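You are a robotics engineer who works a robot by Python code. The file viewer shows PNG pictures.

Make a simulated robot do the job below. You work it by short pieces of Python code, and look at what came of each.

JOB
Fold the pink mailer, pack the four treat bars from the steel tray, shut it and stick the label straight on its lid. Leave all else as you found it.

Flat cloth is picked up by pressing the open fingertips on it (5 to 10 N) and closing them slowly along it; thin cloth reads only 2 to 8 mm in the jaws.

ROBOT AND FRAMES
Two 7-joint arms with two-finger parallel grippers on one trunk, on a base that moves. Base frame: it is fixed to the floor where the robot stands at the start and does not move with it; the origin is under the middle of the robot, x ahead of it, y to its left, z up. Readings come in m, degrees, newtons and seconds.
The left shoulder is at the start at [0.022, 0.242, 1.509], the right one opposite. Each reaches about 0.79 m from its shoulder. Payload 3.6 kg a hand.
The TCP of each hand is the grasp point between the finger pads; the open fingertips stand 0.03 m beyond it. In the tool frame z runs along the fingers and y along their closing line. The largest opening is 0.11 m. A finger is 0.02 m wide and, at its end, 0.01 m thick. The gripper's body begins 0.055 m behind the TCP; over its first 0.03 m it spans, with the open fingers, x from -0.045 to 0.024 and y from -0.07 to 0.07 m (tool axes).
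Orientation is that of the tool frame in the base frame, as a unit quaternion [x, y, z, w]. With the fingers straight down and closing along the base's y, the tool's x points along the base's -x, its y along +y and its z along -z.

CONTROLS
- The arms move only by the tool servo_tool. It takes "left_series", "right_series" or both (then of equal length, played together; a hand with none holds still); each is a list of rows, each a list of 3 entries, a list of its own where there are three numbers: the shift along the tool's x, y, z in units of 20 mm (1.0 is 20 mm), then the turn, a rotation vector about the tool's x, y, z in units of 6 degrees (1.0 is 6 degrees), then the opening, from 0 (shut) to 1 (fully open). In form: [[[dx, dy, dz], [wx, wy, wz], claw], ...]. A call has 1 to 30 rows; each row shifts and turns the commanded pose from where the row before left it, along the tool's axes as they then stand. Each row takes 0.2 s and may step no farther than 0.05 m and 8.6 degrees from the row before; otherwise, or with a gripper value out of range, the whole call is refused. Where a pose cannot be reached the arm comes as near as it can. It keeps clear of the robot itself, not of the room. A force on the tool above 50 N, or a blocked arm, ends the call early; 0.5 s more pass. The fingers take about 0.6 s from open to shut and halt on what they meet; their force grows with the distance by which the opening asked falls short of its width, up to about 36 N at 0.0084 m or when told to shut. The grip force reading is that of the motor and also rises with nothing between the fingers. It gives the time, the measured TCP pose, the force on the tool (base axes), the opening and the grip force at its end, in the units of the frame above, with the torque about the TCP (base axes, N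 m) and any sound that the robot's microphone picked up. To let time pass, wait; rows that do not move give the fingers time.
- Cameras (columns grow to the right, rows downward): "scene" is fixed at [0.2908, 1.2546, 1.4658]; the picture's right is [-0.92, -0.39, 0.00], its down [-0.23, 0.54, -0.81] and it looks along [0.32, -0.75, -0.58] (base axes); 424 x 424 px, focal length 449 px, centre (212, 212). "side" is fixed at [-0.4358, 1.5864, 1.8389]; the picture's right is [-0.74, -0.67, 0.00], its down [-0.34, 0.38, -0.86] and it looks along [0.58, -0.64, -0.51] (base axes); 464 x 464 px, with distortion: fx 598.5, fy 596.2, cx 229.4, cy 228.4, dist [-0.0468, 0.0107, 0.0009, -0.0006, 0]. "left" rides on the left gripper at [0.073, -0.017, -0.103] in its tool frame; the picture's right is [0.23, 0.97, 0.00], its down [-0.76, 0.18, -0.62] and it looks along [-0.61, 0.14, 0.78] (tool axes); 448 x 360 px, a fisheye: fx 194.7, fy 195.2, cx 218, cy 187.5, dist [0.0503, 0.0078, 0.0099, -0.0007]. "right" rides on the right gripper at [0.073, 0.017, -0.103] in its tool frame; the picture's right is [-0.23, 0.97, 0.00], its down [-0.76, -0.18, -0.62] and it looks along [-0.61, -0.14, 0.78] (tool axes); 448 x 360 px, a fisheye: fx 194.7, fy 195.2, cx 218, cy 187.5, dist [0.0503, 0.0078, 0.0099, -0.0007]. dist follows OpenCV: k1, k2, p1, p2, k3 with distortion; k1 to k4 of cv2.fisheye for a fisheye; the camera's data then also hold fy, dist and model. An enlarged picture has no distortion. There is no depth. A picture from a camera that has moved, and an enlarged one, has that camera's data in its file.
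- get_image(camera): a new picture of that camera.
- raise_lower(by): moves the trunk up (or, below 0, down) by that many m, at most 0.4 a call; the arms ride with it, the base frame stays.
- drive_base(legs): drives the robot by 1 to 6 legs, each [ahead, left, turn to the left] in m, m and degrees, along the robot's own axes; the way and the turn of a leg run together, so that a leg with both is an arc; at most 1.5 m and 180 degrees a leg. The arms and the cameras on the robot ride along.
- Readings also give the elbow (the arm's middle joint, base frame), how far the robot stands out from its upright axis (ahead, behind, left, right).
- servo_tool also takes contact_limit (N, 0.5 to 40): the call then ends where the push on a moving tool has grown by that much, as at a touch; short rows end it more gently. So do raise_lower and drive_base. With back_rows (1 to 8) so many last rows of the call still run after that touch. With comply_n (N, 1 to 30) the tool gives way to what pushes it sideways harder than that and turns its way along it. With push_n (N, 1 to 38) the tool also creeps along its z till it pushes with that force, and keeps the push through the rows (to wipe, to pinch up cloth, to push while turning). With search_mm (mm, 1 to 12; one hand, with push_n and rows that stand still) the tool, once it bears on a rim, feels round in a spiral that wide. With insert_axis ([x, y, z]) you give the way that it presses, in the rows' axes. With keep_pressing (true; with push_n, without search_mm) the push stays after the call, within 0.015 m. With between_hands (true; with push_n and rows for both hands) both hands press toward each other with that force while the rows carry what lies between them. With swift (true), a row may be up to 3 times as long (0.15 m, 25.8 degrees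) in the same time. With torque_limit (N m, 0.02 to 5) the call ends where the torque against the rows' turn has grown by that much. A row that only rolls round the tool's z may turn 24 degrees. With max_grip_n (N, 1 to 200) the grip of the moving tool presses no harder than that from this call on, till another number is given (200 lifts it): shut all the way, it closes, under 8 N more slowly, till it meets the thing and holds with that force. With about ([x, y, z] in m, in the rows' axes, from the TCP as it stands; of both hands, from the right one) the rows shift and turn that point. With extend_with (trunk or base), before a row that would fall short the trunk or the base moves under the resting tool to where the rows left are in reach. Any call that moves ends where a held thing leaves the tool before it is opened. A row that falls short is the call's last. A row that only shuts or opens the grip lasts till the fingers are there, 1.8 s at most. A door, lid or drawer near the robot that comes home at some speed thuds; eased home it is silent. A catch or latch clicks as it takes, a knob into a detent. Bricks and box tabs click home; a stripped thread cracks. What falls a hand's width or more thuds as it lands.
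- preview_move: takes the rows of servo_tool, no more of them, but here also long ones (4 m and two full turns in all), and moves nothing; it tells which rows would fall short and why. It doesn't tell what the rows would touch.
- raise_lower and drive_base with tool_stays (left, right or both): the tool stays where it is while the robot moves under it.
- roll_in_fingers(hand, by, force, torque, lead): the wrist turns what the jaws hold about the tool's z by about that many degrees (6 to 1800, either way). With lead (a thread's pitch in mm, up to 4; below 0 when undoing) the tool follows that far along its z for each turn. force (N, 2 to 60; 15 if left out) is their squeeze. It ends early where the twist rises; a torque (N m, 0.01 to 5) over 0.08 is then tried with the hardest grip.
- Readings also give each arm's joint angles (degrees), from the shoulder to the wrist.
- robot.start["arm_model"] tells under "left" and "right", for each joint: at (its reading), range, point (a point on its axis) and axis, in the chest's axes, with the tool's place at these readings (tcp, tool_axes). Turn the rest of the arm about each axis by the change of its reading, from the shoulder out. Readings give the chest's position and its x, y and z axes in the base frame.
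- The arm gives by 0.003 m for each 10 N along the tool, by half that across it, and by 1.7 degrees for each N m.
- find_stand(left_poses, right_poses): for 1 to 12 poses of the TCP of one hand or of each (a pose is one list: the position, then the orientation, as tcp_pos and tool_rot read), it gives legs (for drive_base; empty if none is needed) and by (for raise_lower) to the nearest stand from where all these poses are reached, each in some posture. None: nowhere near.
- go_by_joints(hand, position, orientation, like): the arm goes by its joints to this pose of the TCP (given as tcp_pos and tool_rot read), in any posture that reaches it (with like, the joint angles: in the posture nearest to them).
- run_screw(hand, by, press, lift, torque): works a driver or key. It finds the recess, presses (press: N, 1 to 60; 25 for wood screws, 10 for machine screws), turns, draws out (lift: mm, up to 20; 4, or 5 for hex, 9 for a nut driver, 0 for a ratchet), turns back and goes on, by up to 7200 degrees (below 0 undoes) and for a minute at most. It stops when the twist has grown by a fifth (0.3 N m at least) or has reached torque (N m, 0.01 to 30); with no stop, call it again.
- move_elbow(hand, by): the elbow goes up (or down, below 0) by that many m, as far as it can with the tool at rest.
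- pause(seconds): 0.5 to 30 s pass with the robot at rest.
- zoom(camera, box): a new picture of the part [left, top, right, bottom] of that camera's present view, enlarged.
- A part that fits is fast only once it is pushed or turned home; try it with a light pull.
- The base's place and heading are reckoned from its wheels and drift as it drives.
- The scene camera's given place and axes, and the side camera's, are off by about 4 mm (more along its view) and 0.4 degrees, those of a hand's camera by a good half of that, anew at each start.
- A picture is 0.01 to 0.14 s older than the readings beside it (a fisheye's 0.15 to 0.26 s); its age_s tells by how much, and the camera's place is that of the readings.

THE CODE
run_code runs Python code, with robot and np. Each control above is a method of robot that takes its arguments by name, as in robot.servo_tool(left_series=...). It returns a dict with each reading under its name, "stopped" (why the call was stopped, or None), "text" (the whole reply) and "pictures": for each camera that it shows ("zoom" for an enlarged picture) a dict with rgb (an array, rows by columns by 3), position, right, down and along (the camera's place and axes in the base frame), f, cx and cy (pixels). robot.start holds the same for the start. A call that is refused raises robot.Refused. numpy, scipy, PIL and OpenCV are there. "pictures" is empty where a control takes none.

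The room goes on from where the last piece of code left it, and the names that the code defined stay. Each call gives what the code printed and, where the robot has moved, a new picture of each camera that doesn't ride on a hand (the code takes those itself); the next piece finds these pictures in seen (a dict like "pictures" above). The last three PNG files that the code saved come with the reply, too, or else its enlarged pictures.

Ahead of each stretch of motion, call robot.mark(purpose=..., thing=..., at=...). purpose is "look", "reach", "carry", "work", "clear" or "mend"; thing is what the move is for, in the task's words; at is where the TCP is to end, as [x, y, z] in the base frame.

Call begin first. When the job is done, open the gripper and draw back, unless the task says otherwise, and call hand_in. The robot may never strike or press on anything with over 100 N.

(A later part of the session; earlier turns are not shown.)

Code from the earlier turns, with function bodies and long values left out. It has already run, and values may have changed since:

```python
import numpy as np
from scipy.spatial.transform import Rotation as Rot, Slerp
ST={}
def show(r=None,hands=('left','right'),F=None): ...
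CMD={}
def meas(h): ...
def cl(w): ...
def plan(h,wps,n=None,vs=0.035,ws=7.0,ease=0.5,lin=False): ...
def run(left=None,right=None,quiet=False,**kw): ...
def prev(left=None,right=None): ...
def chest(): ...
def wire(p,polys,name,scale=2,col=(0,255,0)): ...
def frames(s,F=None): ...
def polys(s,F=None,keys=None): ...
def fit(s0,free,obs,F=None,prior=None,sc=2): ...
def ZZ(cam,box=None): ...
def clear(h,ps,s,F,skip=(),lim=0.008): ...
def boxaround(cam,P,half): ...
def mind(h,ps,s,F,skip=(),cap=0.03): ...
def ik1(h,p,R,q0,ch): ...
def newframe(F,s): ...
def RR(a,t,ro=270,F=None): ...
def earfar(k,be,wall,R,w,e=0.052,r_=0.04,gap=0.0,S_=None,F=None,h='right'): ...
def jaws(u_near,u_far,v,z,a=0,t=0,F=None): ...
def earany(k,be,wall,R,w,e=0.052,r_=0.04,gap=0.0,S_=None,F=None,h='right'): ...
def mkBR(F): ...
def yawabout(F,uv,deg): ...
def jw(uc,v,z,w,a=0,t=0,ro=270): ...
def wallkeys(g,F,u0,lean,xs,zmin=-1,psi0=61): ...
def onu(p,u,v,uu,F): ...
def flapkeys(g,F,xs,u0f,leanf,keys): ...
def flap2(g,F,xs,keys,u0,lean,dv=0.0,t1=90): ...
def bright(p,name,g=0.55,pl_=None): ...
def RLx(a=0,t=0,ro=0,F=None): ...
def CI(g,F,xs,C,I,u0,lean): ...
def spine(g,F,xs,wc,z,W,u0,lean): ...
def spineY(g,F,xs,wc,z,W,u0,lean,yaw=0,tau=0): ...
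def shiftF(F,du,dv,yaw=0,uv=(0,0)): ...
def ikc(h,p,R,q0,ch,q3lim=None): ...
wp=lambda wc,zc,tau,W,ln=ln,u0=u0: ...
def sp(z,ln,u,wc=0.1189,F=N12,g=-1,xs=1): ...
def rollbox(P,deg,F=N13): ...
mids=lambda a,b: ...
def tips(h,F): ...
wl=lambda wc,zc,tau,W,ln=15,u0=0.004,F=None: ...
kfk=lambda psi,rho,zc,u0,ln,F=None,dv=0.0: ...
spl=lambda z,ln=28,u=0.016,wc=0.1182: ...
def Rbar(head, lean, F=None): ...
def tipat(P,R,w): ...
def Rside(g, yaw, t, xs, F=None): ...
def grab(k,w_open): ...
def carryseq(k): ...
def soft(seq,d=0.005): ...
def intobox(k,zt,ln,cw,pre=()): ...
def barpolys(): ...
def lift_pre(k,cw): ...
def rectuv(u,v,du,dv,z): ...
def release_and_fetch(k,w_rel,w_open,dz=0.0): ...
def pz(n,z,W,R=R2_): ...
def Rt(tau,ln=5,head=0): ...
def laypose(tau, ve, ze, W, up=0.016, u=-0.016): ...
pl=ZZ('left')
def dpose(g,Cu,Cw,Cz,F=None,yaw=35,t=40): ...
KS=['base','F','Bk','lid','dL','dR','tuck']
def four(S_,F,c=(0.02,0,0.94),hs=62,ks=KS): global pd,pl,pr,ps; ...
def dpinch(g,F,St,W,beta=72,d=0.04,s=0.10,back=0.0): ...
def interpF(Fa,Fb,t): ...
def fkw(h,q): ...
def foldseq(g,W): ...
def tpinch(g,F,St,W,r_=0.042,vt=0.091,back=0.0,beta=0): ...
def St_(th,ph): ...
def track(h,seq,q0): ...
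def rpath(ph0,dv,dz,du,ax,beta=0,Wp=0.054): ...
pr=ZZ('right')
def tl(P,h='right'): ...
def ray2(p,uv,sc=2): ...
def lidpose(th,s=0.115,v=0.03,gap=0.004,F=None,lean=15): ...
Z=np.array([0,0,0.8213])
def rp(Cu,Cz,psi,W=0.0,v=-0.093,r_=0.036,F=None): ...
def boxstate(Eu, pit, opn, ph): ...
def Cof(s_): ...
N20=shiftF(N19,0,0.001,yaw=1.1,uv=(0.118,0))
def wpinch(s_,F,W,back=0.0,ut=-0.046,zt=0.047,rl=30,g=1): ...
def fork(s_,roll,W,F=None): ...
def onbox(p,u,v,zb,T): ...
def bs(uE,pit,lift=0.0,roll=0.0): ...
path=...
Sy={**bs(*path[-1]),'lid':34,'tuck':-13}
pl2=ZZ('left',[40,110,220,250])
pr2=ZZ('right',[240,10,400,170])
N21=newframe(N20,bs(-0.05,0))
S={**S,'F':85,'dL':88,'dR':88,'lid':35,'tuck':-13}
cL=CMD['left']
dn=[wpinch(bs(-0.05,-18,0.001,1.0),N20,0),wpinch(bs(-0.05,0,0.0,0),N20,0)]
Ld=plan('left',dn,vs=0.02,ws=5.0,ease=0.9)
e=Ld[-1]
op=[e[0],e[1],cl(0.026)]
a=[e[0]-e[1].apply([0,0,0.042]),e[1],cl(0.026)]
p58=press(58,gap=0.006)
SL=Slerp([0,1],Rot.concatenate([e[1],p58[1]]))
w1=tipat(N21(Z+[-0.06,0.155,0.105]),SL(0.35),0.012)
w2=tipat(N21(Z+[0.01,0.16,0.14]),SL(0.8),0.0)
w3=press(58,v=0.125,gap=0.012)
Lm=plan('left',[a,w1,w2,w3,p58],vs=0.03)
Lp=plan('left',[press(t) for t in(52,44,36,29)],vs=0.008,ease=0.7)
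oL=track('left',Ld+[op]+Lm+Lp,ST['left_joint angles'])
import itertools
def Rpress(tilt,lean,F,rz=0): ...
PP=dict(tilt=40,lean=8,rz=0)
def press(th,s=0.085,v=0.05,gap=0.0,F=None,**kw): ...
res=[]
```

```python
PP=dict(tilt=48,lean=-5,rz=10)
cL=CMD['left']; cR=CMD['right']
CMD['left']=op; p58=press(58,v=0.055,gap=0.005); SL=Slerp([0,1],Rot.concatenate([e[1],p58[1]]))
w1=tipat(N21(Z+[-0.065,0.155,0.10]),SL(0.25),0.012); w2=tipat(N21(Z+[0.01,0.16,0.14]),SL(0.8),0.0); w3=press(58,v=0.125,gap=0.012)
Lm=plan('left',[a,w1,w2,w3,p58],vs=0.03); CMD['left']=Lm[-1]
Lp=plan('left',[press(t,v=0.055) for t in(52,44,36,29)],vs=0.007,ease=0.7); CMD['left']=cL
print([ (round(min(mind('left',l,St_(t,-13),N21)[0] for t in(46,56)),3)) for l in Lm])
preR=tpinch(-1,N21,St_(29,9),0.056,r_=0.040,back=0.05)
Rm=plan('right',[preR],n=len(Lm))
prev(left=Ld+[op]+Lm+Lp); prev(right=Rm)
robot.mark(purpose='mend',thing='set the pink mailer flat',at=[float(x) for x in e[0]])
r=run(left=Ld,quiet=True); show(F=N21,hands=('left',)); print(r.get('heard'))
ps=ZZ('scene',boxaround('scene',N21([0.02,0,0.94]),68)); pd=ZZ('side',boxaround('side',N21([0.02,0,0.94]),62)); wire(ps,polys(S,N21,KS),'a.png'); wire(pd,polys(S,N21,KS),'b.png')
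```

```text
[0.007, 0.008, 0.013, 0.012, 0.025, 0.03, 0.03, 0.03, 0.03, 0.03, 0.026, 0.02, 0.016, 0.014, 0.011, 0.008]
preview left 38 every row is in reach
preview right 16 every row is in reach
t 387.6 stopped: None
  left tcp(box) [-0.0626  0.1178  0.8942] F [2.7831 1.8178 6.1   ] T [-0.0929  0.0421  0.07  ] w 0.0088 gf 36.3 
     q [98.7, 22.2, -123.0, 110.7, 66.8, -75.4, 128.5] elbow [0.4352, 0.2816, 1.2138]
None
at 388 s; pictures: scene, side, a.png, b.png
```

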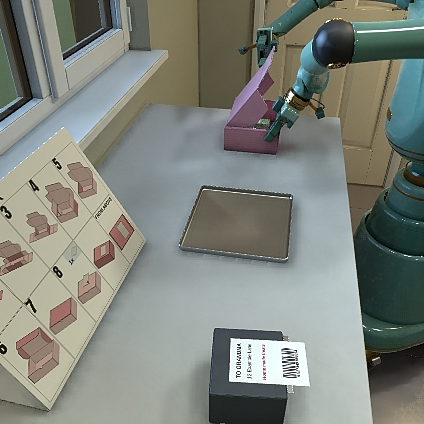

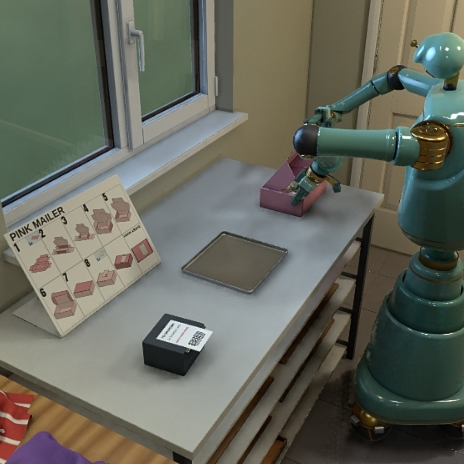

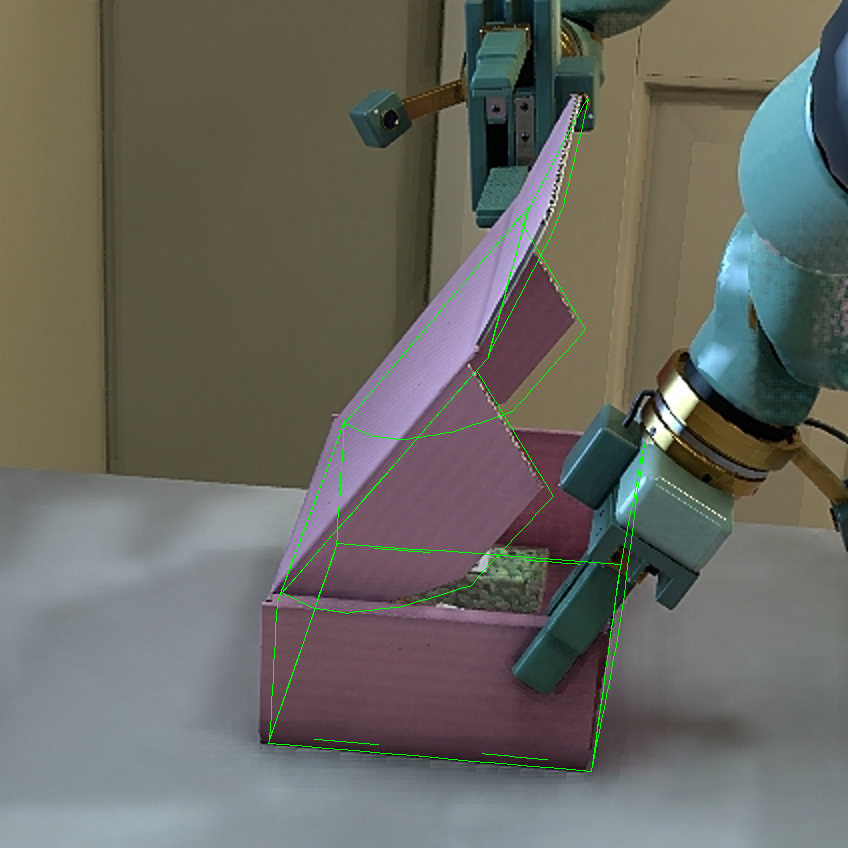

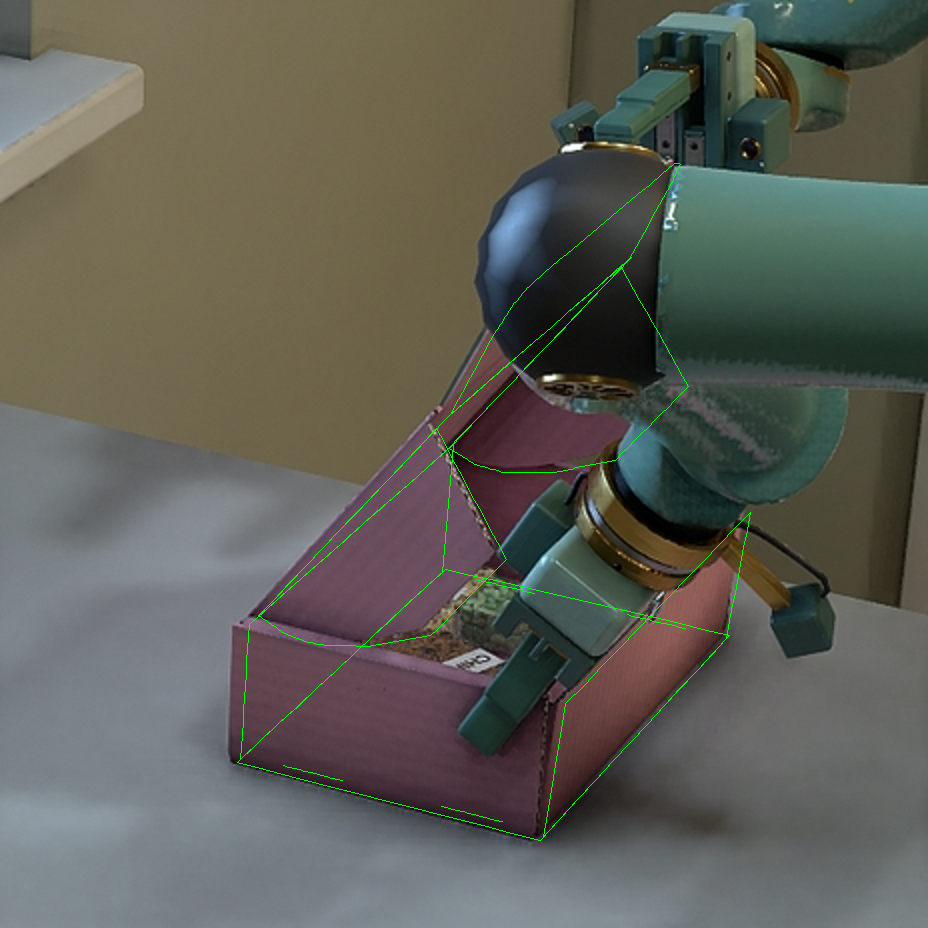

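```python
obs=[(ps,'base',(-0.08,0.124),(590,772)),(ps,'base',(0.08,0.124),(262,743)),(ps,'Bk',(0.074,0.12),(269,597)),(ps,'Bk',(0.074,-0.12),(336,415)),(ps,'lid',(0.156,0.112),(476,356)),(ps,'dL',(0.0655,-0.126),(546,487)),(ps,'dR',(0.0655,0.126),(577,319)),
     (pd,'base',(-0.08,0.124),(537,840)),(pd,'base',(0.08,0.124),(230,761)),(pd,'Bk',(0.074,0.12),(242,620)),(pd,'lid',(0.156,0.112),(440,411)),(pd,'dL',(0.0655,-0.126),(499,555)),(pd,'base',(-0.08,-0.124),(728,637))]
S1=fit(S,['x','y','yaw','lid','Bk'],obs,N21)
N22=newframe(N21,S1); N21_=N21; N21=N22; S={**S,'Bk':S1['Bk'],'lid':S1['lid']}; print(180-S['Bk']-S['lid'])
cL=CMD['left']; cR=CMD['right']
CMD['left']=op; p58=press(58,v=0.055,gap=0.005)
w1=tipat(N21(Z+[-0.067,0.155,0.10]),SL(0.25),0.012); w2=tipat(N21(Z+[0.01,0.16,0.14]),SL(0.8),0.0); w3=press(58,v=0.125,gap=0.012)
Lm=plan('left',[a,w1,w2,w3,p58],vs=0.032); CMD['left']=Lm[-1]
Lp=plan('left',[press(t,v=0.055) for t in(52,44,36,29)],vs=0.007,ease=0.7); CMD['left']=cL
preR=tpinch(-1,N21,St_(29,9),0.056,r_=0.040,back=0.05)
Rm=[cR]*4+plan('right',[preR],n=len(Lm)); Ls=[op]+Lm+Lp; Rm=Rm+[Rm[-1]]*(len(Ls)-len(Rm)); print(len(Ls))
robot.mark(purpose='work',thing='lower and hold the lid of the pink mailer',at=[float(x) for x in Ls[-1][0]])
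r=run(left=Ls,right=Rm,quiet=True); show(F=N21); print(r.get('heard'))
for h in('left','right'): print('err',(meas(h)[0]-CMD[h][0])@N21.R*1000,np.degrees((CMD[h][1].inv()*meas(h)[1]).as_rotvec()))
S=St_(29,-13); four(S,N21,c=(-0.0,0,0.91))
```

```text
{'x': 0.0016, 'y': -0.0007, 'yaw': 0.0, 'lid': 35.9, 'Bk': 90.0}
res mm [1.3 1.8 1.9 2.6 1.5 2.2 3.1 0.6 2.2 0.9 1.4 0.9 2. ]
54.08165249146154
26
t 394.2 stopped: None
  left tcp(box) [0.0114 0.069  0.9623] F [ 0.8539 -0.3014  3.7   ] T [-0.1019  0.0032  0.06  ] w 0.0 gf 28.1 
     q [76.7, 25.7, -78.9, 67.9, 137.2, -72.3, 35.6] elbow [0.4167, 0.2902, 1.1244]
  right tcp(box) [-0.0947 -0.1711  0.9832] F [-0.6003 -0.3737  0.5   ] T [-0.0217 -0.0052 -0.03  ] w 0.0559 gf 0.1 
     q [95.8, 51.3, -136.1, 85.8, -128.9, -80.5, 172.0] elbow [0.5311, -0.5261, 1.1935]
None
err [-3.8275 -0.064  -1.3667] [ 0.3386  0.3422 -0.175 ]
err [-1.2614 -0.0644  0.2348] [-0.6436 -0.1593  0.4099]
at 394 s; pictures: scene, side, lr.png, a.png, b.png
```

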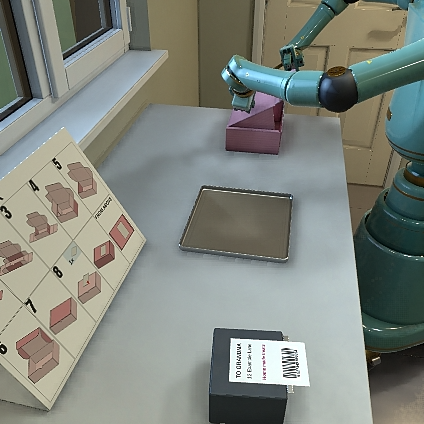

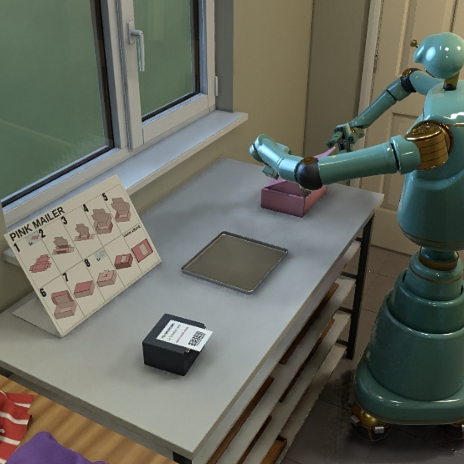

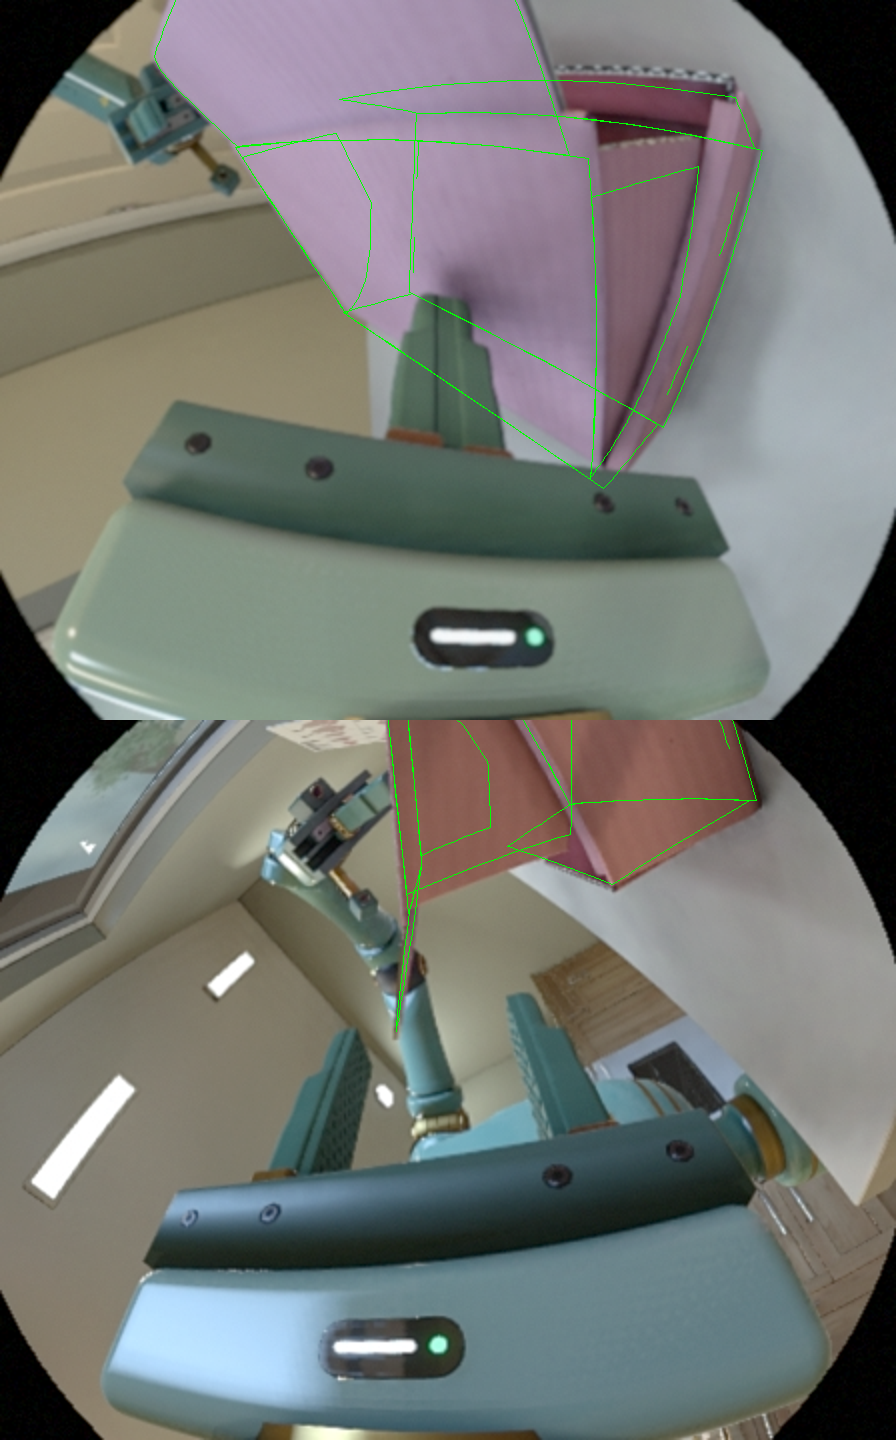

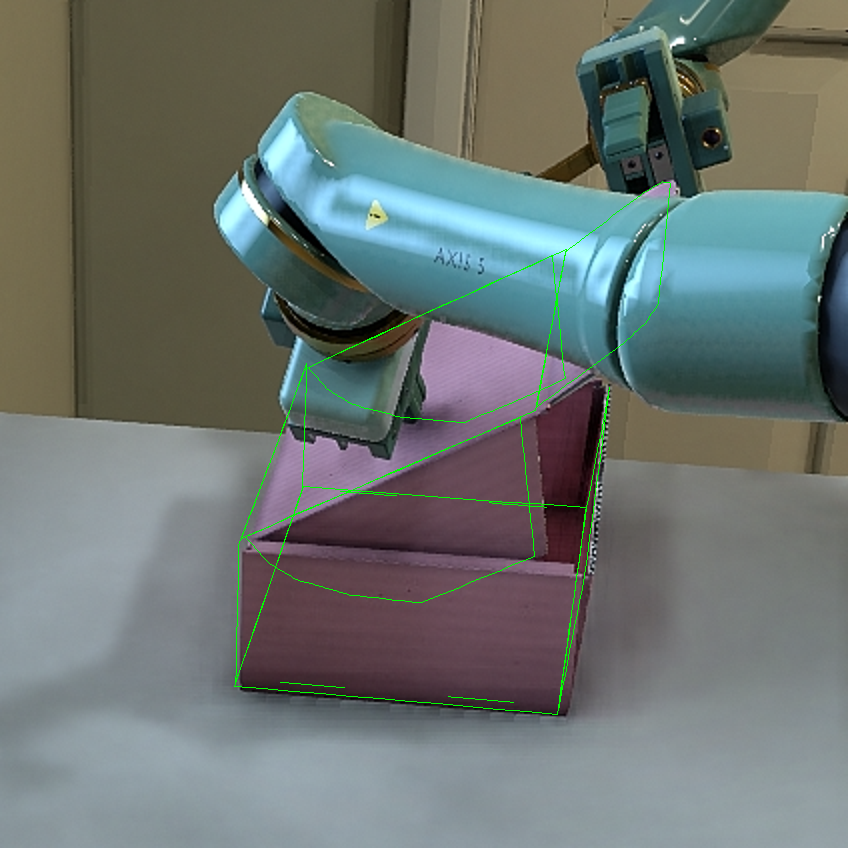

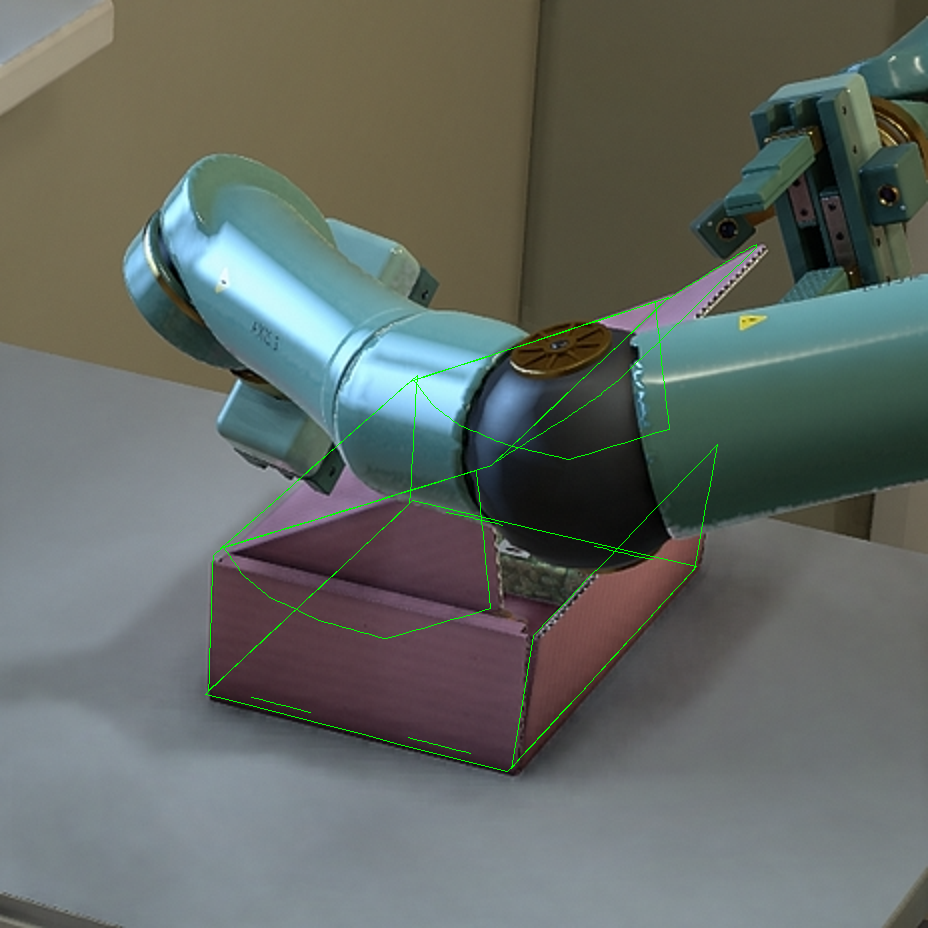

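```python
prA=ZZ('right',[160,40,320,200])
obs=[(ps,'base',(-0.08,0.124),(566,714)),(ps,'base',(0.08,0.124),(238,689)),(ps,'Bk',(0.074,0.12),(248,542)),(ps,'lid',(0.156,0.112),(544,410)),(ps,'dL',(0.0655,-0.126),(547,555)),(ps,'F',(0.073,-0.12),(594,574)),
     (pd,'base',(-0.08,0.124),(515,775)),(pd,'base',(0.08,0.124),(210,699)),(pd,'Bk',(0.074,0.12),(221,553)),(pd,'dL',(0.0655,-0.126),(502,611)),(pd,'F',(0.073,-0.12),(540,638)),(pd,'tuck',(0.068,-0.088),(766,250)),
     (pl,'lid',(0.156,0.112),(589,111)),(pl,'dL',(0,-0.148),(598,148)),(pl,'F',(0.073,-0.12),(733,80)),(pl,'lid',(0.156,-0.112),(232,138)),
     (pr,'F',(0.073,0.12),(612,168)),(pr,'dR',(0.0655,0.126),(567,131)),(pr,'dR',(0,0.148),(417,183))]
S1=fit(S,['x','y','yaw','lid','Bk','F','tuck'],obs,N21); print('theta',180-S1['Bk']-S1['lid'])
wire(prA,polys(S1,N21,KS),'a.png'); bright(pl,'b.png',0.7,polys(S1,N21,KS))
```

```text
{'x': -0.0031, 'y': 0.0006, 'yaw': 0.4, 'lid': 58.7, 'Bk': 92.0, 'F': 84.8, 'tuck': -11.7}
res mm [0.6 1.9 2.8 2.  0.5 1.  0.7 1.3 2.9 0.4 0.7 0.2 2.7 3.6 2.3 1.3 1.2 3.8 2.4]
theta 29.316365716159694
at 394 s; pictures: a.png, b.png
```

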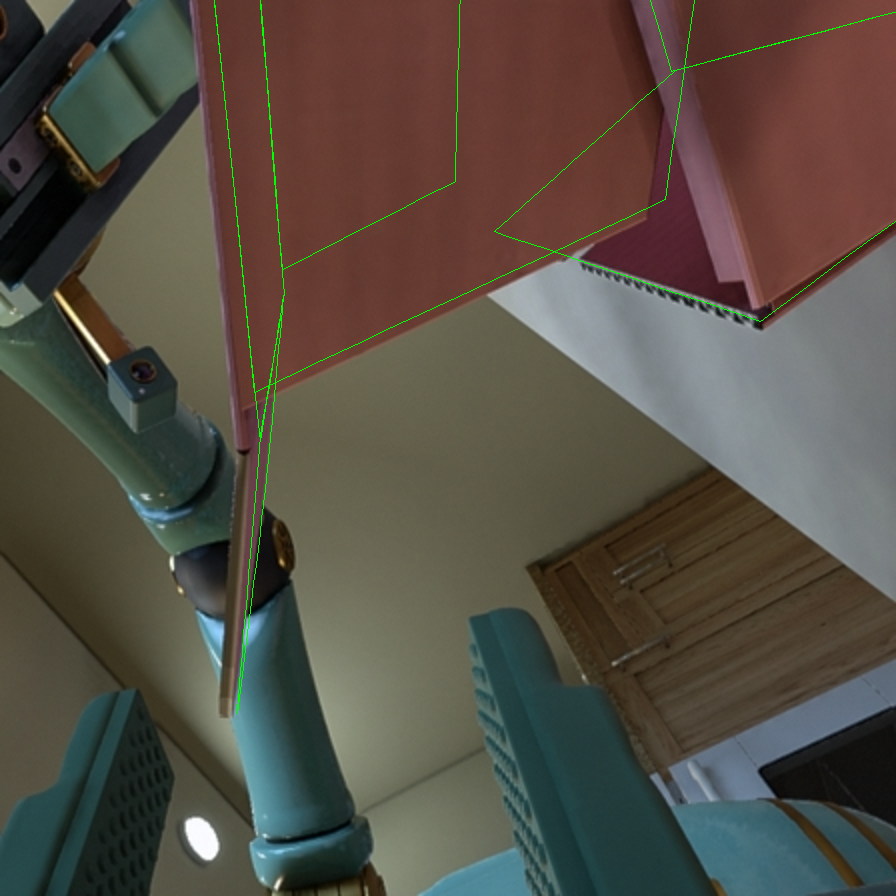

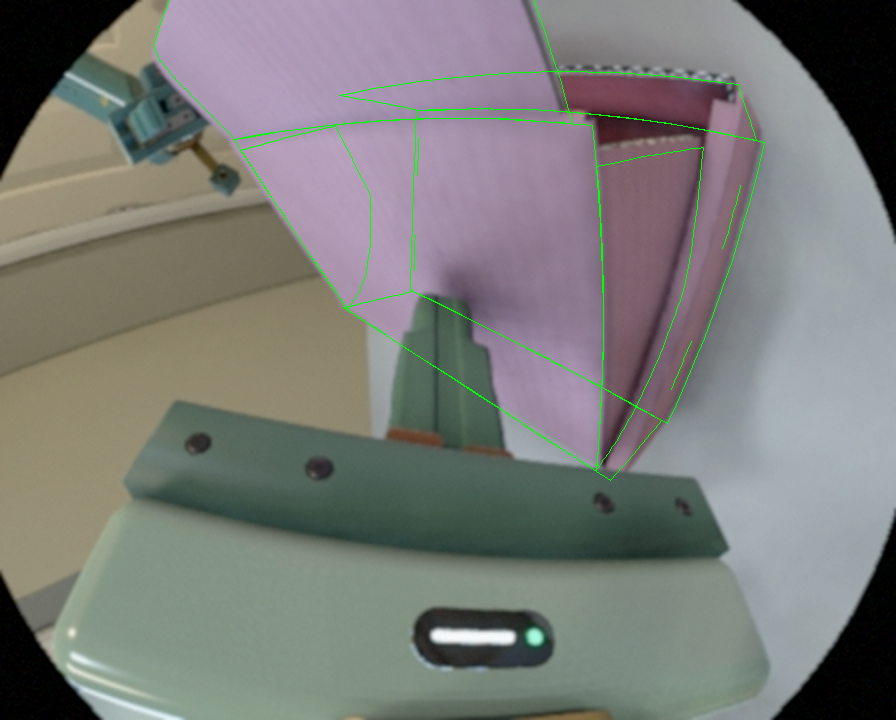

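```python
N22=newframe(N21,S1); S={**S,'Bk':S1['Bk'],'lid':S1['lid'],'F':S1['F'],'tuck':S1['tuck']}; th1=180-S['Bk']-S['lid']
LE=0.003
def tpin(th,ph,W,r_=0.039,vt=0.092,back=0.0,F=None):
    F=F or N22; fr=frames(St_(th,ph),F); x=tpinch(-1,F,St_(th,ph),W,r_=r_,vt=vt,back=back); x[0]=x[0]+LE*fr['lid'][:3,0]; return x
tgt=tpin(th1,th1-19.5,0.056); print(mind('right',tgt,S,N22))
robot.mark(purpose='reach',thing='tuck flap of the pink mailer lid',at=[float(x) for x in tgt[0]])
r=run(right=plan('right',[tgt],vs=0.02),quiet=True); show(F=N22)
print('err',(meas('right')[0]-CMD['right'][0])@N22.R*1000,np.degrees((CMD['right'][1].inv()*meas('right')[1]).as_rotvec()))
prB2=ZZ('right',[130,30,290,190]); ps=ZZ('scene',boxaround('scene',N22([-0.07,-0.05,0.97]),36))
P_=polys(S,N22,KS); wire(prB2,P_,'a.png'); wire(ps,P_,'b.png')
```

```text
(0.006259822832947338, 'tuck')
t 395.5 stopped: None
  left tcp(box) [0.0149 0.0683 0.9622] F [ 2.0423 -0.4887  3.    ] T [-0.0899  0.0112  0.05  ] w 0.0 gf 27.7 
     q [76.7, 25.7, -78.9, 67.9, 137.3, -72.4, 35.6] elbow [0.4134, 0.2895, 1.1221]
  right tcp(box) [-0.098  -0.1199  0.9861] F [ 0.4164 -0.4081  0.    ] T [0.0144 0.0171 0.01  ] w 0.0559 gf 0.0 
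     q [95.7, 48.1, -134.7, 91.9, -128.6, -70.9, 164.7] elbow [0.5385, -0.5098, 1.1936]
err [-0.7339  2.1497  1.6277] [-0.3451 -0.0078  0.5492]
at 395 s; pictures: scene, side, a.png, b.png
```

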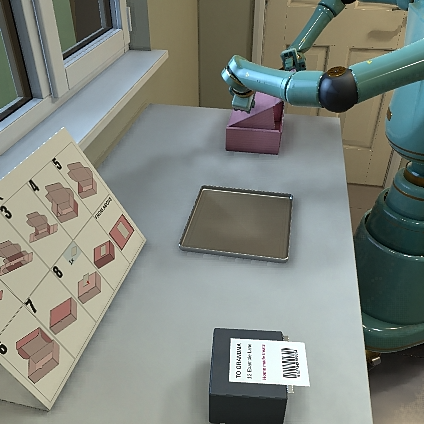

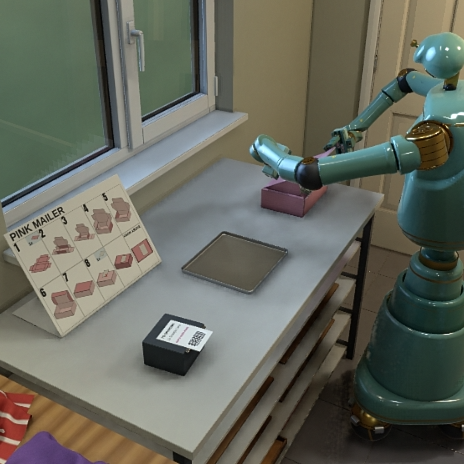

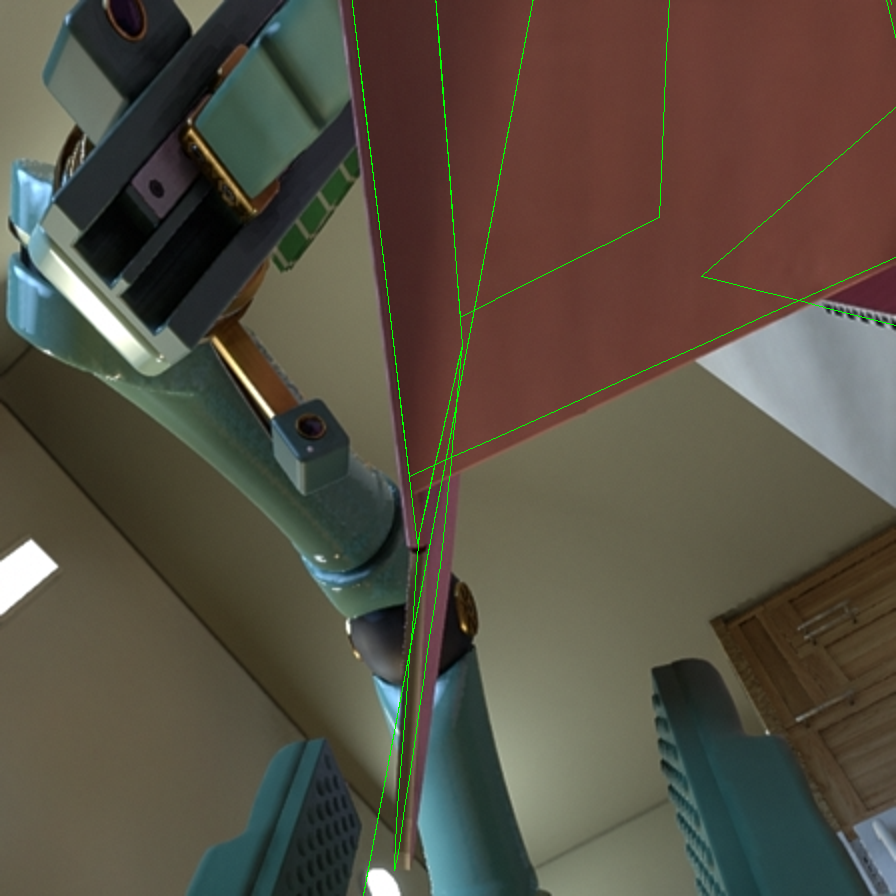

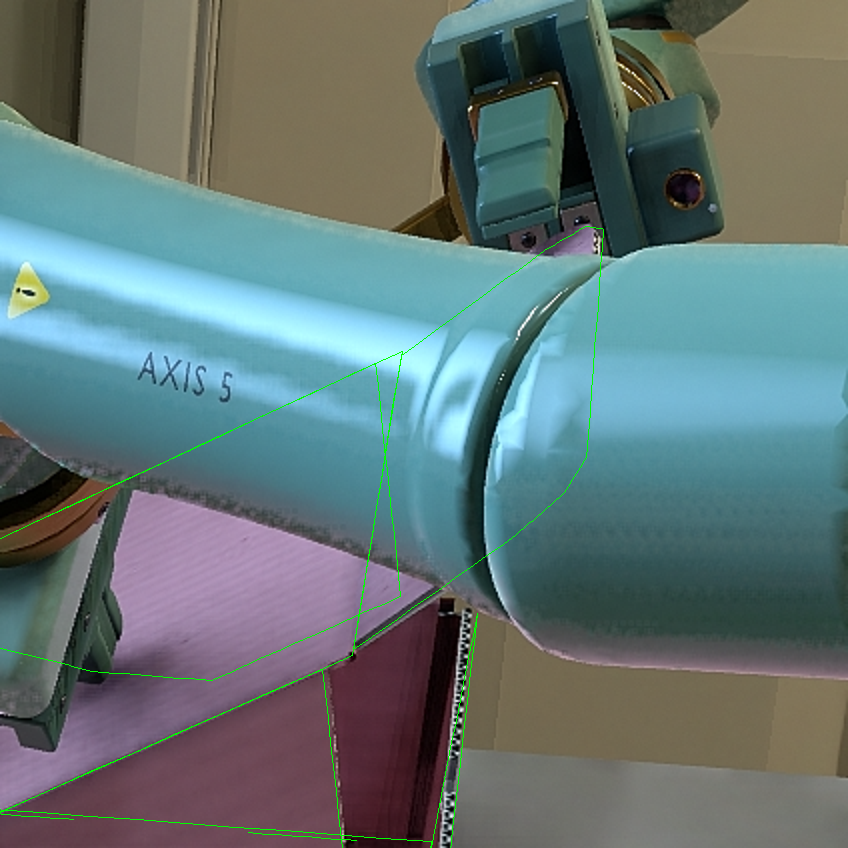

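```python
g0=CMD['right']; RC=0.040
Cw=g0[0]+g0[1].apply([RC,0,0])   # a point on the crease line
Hc=frames(S,N22)['lid'][:3,3]; ax=N22.R[:,1]
def rotv(x,P,deg):
    Q=Rot.from_rotvec(ax*np.radians(deg)); return [P+Q.apply(x[0]-P),Q*x[1],x[2]]
# positive about +v turns +u downward, i.e. lifts the tuck; folding is negative
def tk(ph,th=None,W=0.0):
    x=rotv([g0[0],g0[1],cl(W)],Cw,-(ph-(th1-19.5)))
    return x if th is None else rotv(x,Hc,th-th1)
print((N22.inv(tk(100)[0])-Z).round(4),(N22.inv(tpin(th1,100,0)[0])-Z).round(4),(N22.inv(tk(100,21)[0])-Z).round(4),(N22.inv(tpin(21,100,0)[0])-Z).round(4))
Rs=[tk(th1-19.5)]+[tk(p) for p in(12,17,23,30,36,41,45)]
robot.mark(purpose='work',thing='fold the tuck flap of the pink mailer',at=[float(x) for x in tk(100)[0]])
r=run(right=Rs,quiet=True); show(F=N22); print(r.get('heard'))
print('err',(meas('right')[0]-CMD['right'][0])@N22.R*1000,np.degrees((CMD['right'][1].inv()*meas('right')[1]).as_rotvec()))
S=St_(th1,45); four(S,N22,c=(-0.0,0,0.91))
```

```text
[-0.0728 -0.122   0.1121] [-0.0734 -0.122   0.1133] [-0.0769 -0.122   0.09  ] [-0.0777 -0.122   0.0912]
t 397.9 stopped: None
  left tcp(box) [0.0146 0.0686 0.9627] F [-0.3865  2.2518  2.9   ] T [0.0218 0.0051 0.02  ] w 0.0 gf 27.9 
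     q [76.8, 25.7, -79.0, 67.8, 137.3, -72.6, 35.6] elbow [0.4152, 0.2899, 1.1222]
  right tcp(box) [-0.1006 -0.1206  0.9595] F [-1.5394 -1.2768  0.7   ] T [-0.0057  0.3201 -0.05  ] w 0.0017 gf 35.5 
     q [87.9, 48.1, -128.0, 87.8, -133.1, -71.4, 131.4] elbow [0.5351, -0.5138, 1.1669]
None
err [-2.4682  1.4207 -0.807 ] [-0.0355 -0.4728  0.9662]
at 398 s; pictures: scene, side, lr.png, a.png, b.png
```

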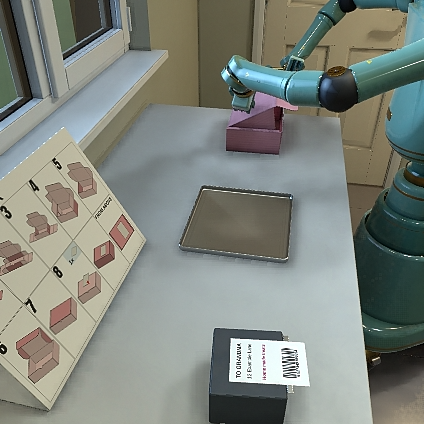

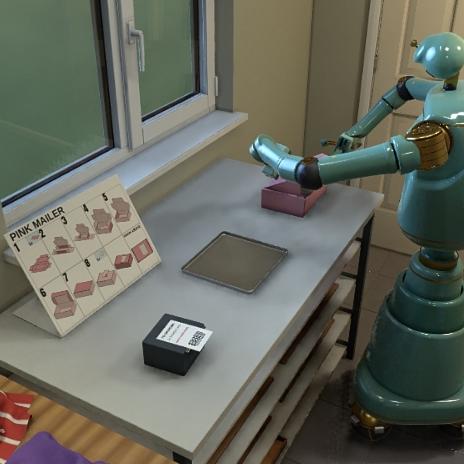

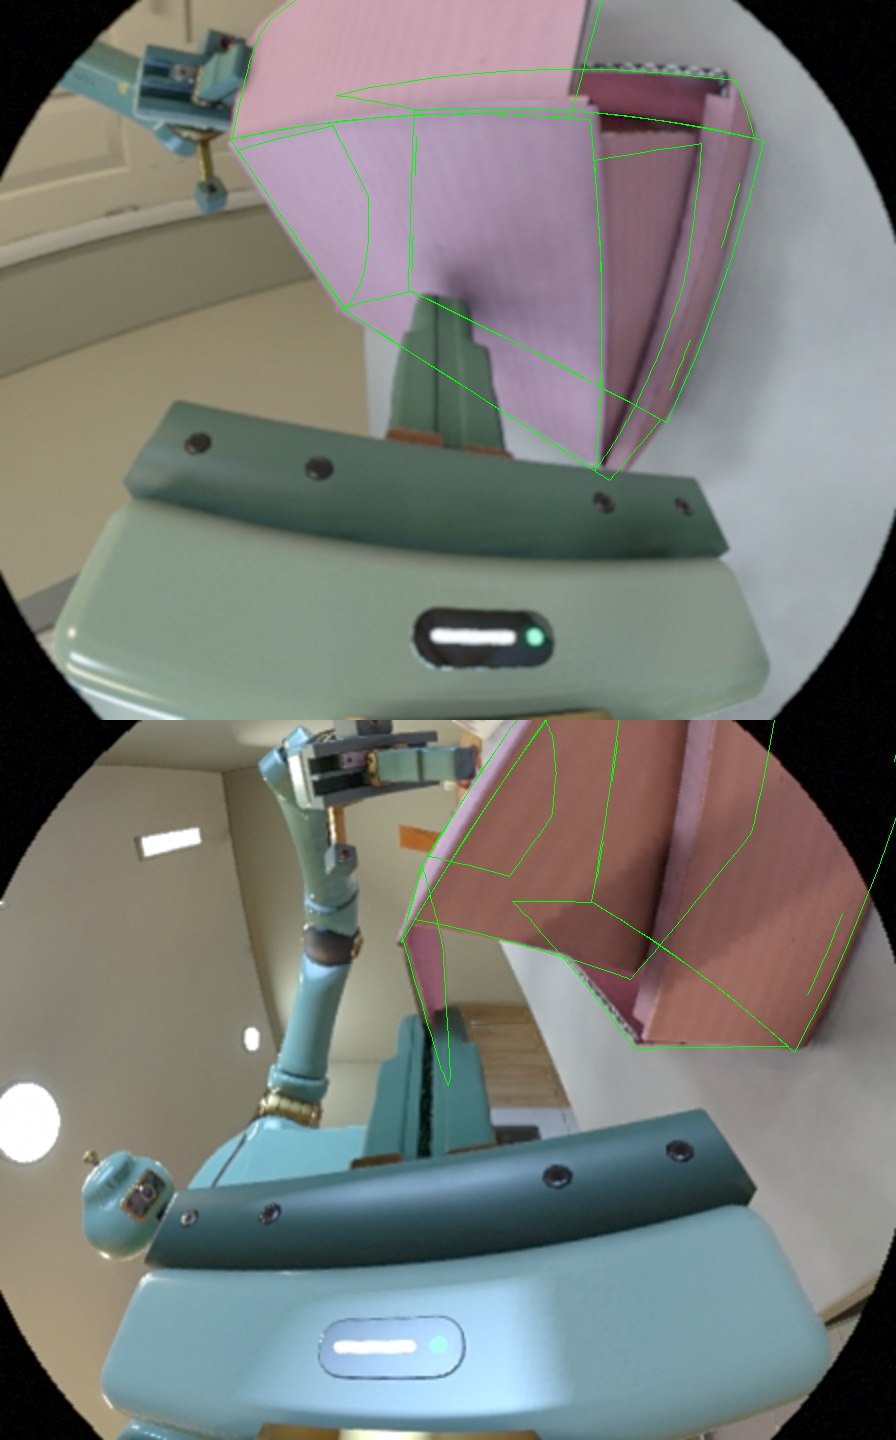

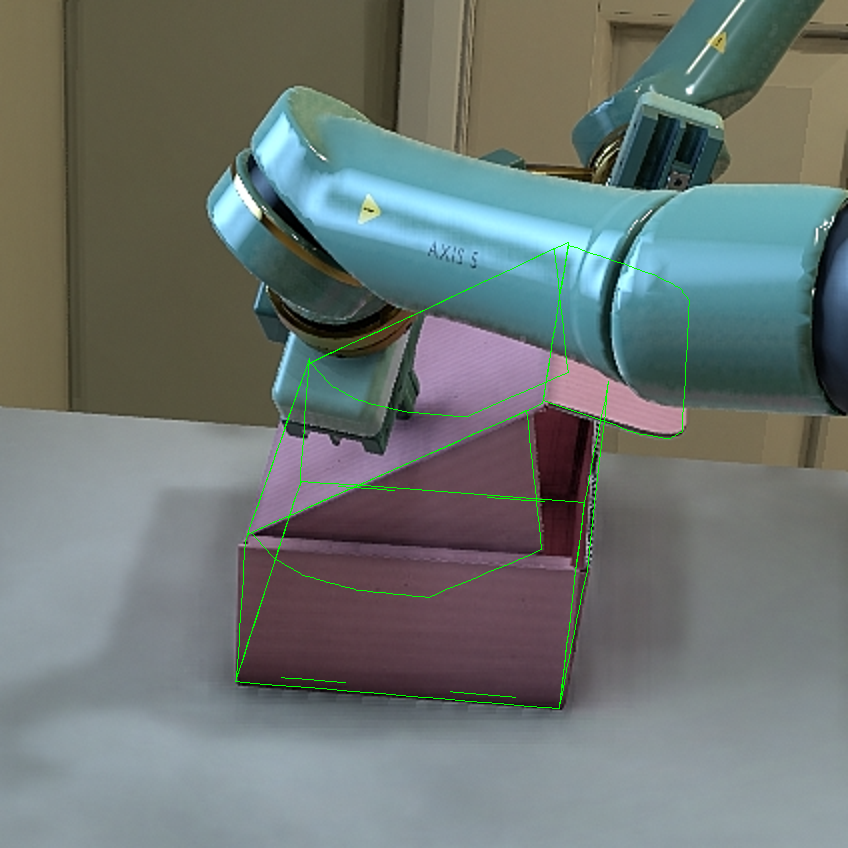

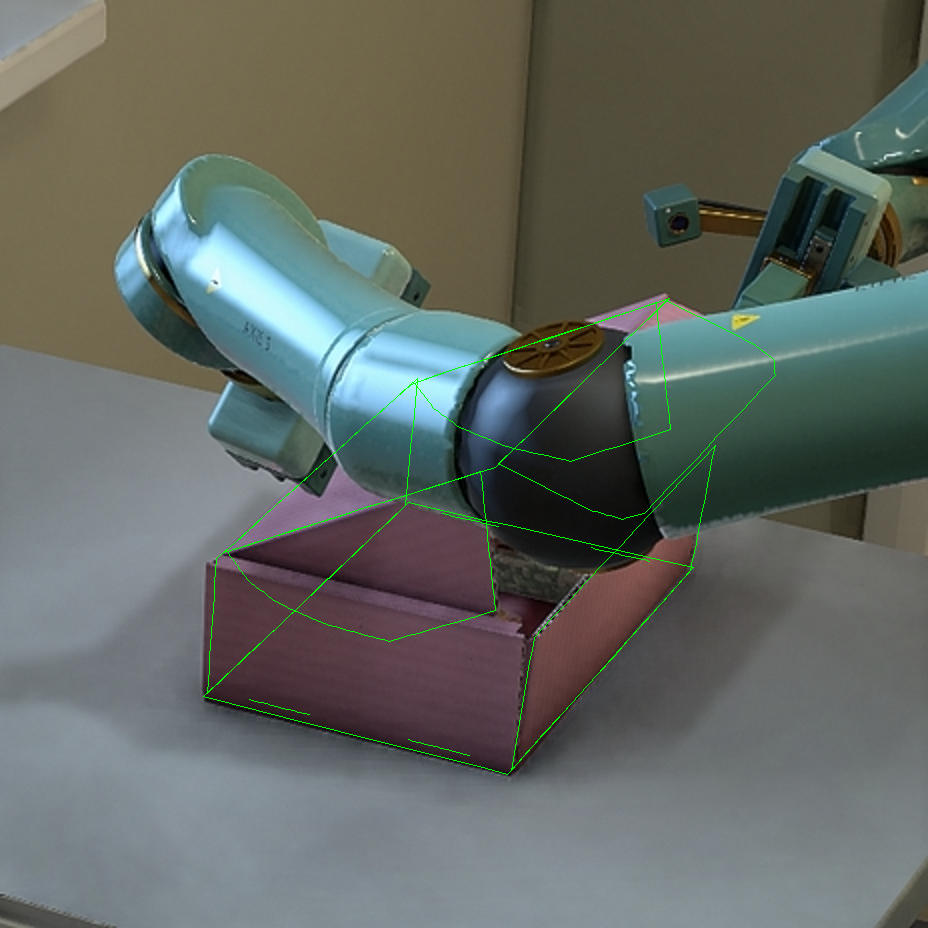

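```python
Rs=[tk(p) for p in(49,55,62,69,76,82,88,92)]
r=run(right=Rs,quiet=True); show(F=N22); print(r.get('heard'))
print('err',(meas('right')[0]-CMD['right'][0])@N22.R*1000,np.degrees((CMD['right'][1].inv()*meas('right')[1]).as_rotvec()))
S=St_(th1,92); pl=ZZ('left'); pr=ZZ('right'); prC=ZZ('right',[150,70,290,210]); ps=ZZ('scene',boxaround('scene',N22([-0.07,0.05,0.91]),30))
P_=polys(S,N22,KS); bright(prC,'a.png',0.7,P_); bright(ps,'b.png',0.7,P_); bright(pl,'c.png',0.7,P_)
```

```text
t 399.9 stopped: None
  left tcp(box) [0.0154 0.069  0.9619] F [ 0.2726 -0.5794  1.9   ] T [-0.0537  0.0334 -0.01  ] w 0.0 gf 28.1 
     q [76.7, 25.6, -79.0, 67.8, 137.3, -72.5, 35.6] elbow [0.4152, 0.2899, 1.1222]
  right tcp(box) [-0.0793 -0.1209  0.9333] F [-0.5943 -1.1945 -0.1   ] T [0.0633 0.2214 0.06  ] w 0.0017 gf 36.5 
     q [78.7, 45.1, -118.0, 77.5, -138.4, -74.9, 90.6] elbow [0.5368, -0.4985, 1.1324]
None
err [-1.3234  1.0534 -2.2806] [ 0.2807 -0.4717  0.9299]
at 400 s; pictures: scene, side, a.png, b.png, c.png
```

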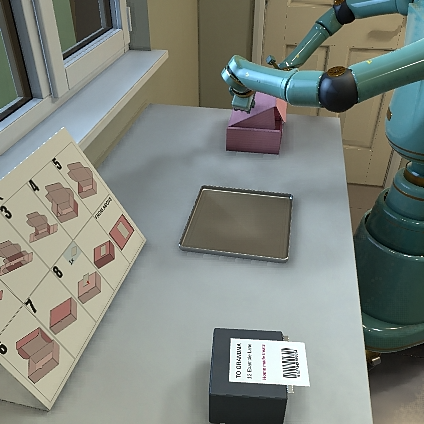

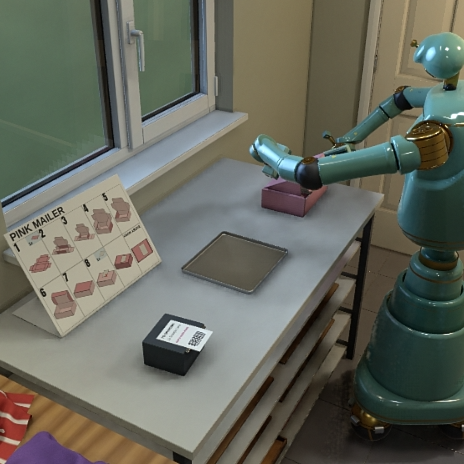

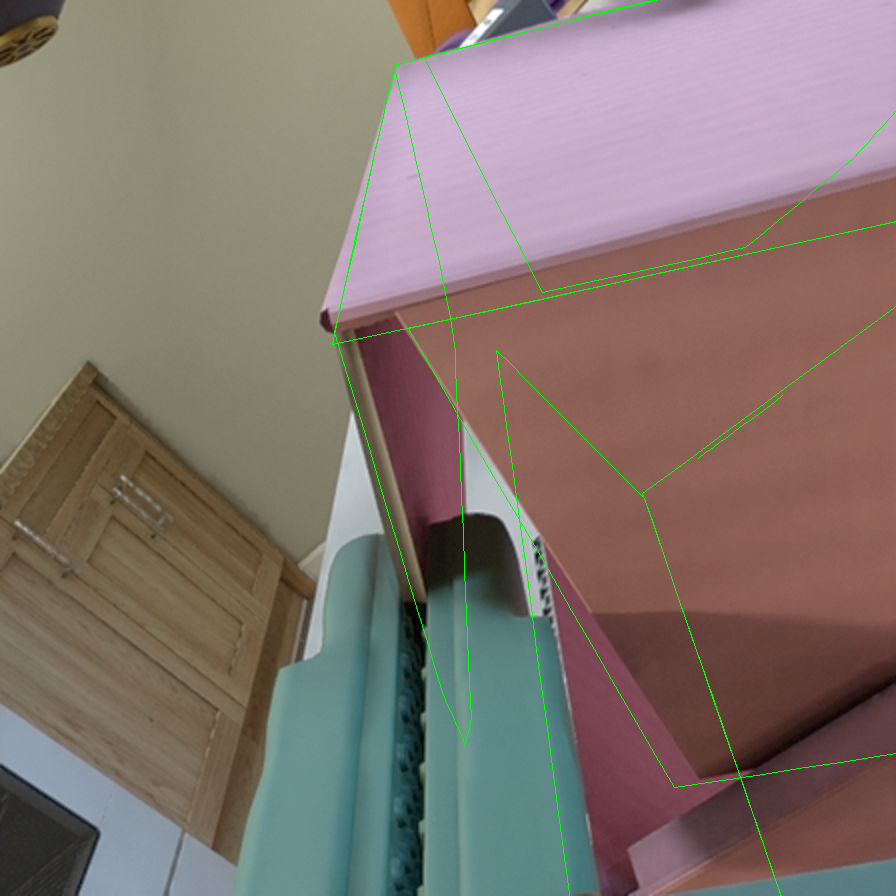

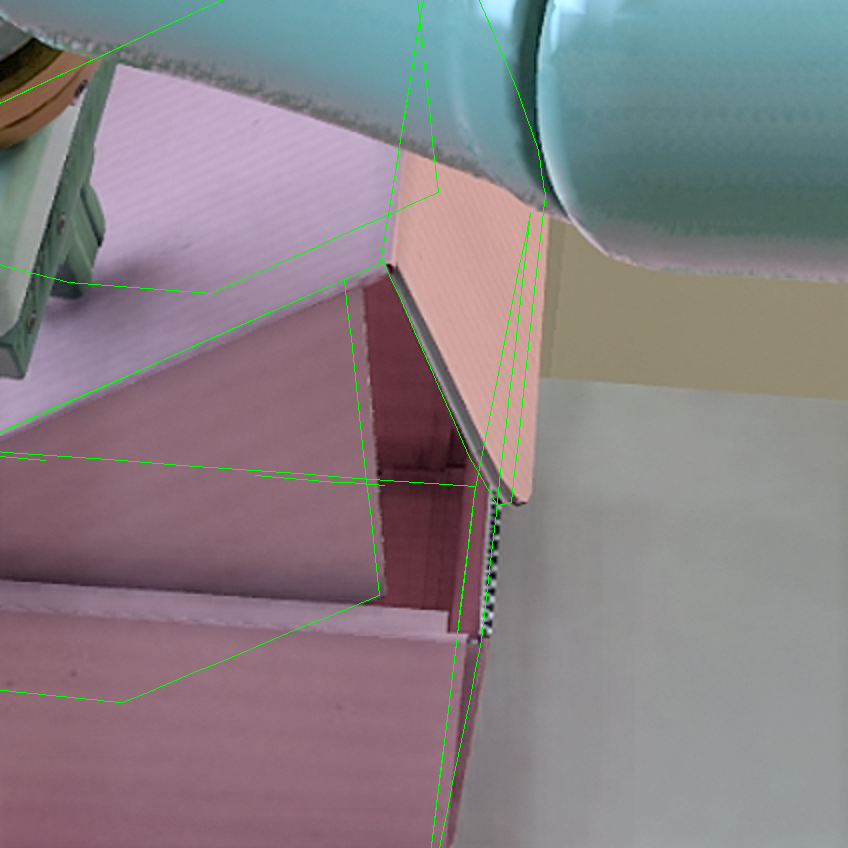

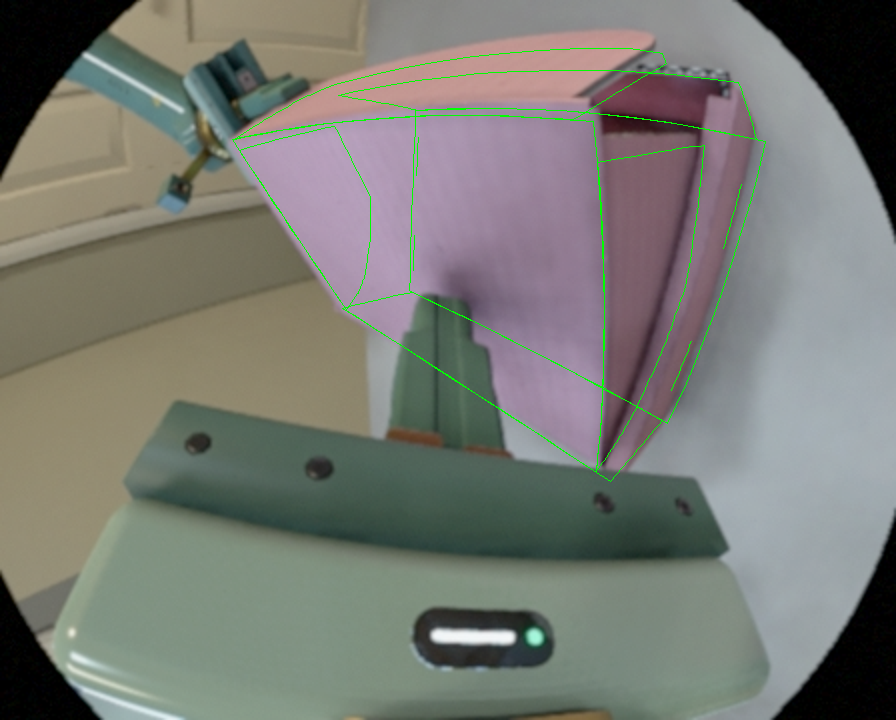

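```python
plC=ZZ('left',[270,5,390,125]); pd=ZZ('side',boxaround('side',N22([-0.07,0.05,0.90]),30)); prD=ZZ('right',[190,150,330,290])
bright(plC,'a.png',0.7,P_); bright(pd,'b.png',0.7,P_); bright(prD,'c.png',0.7,P_)
```

```text
at 400 s; pictures: a.png, b.png, c.png
```

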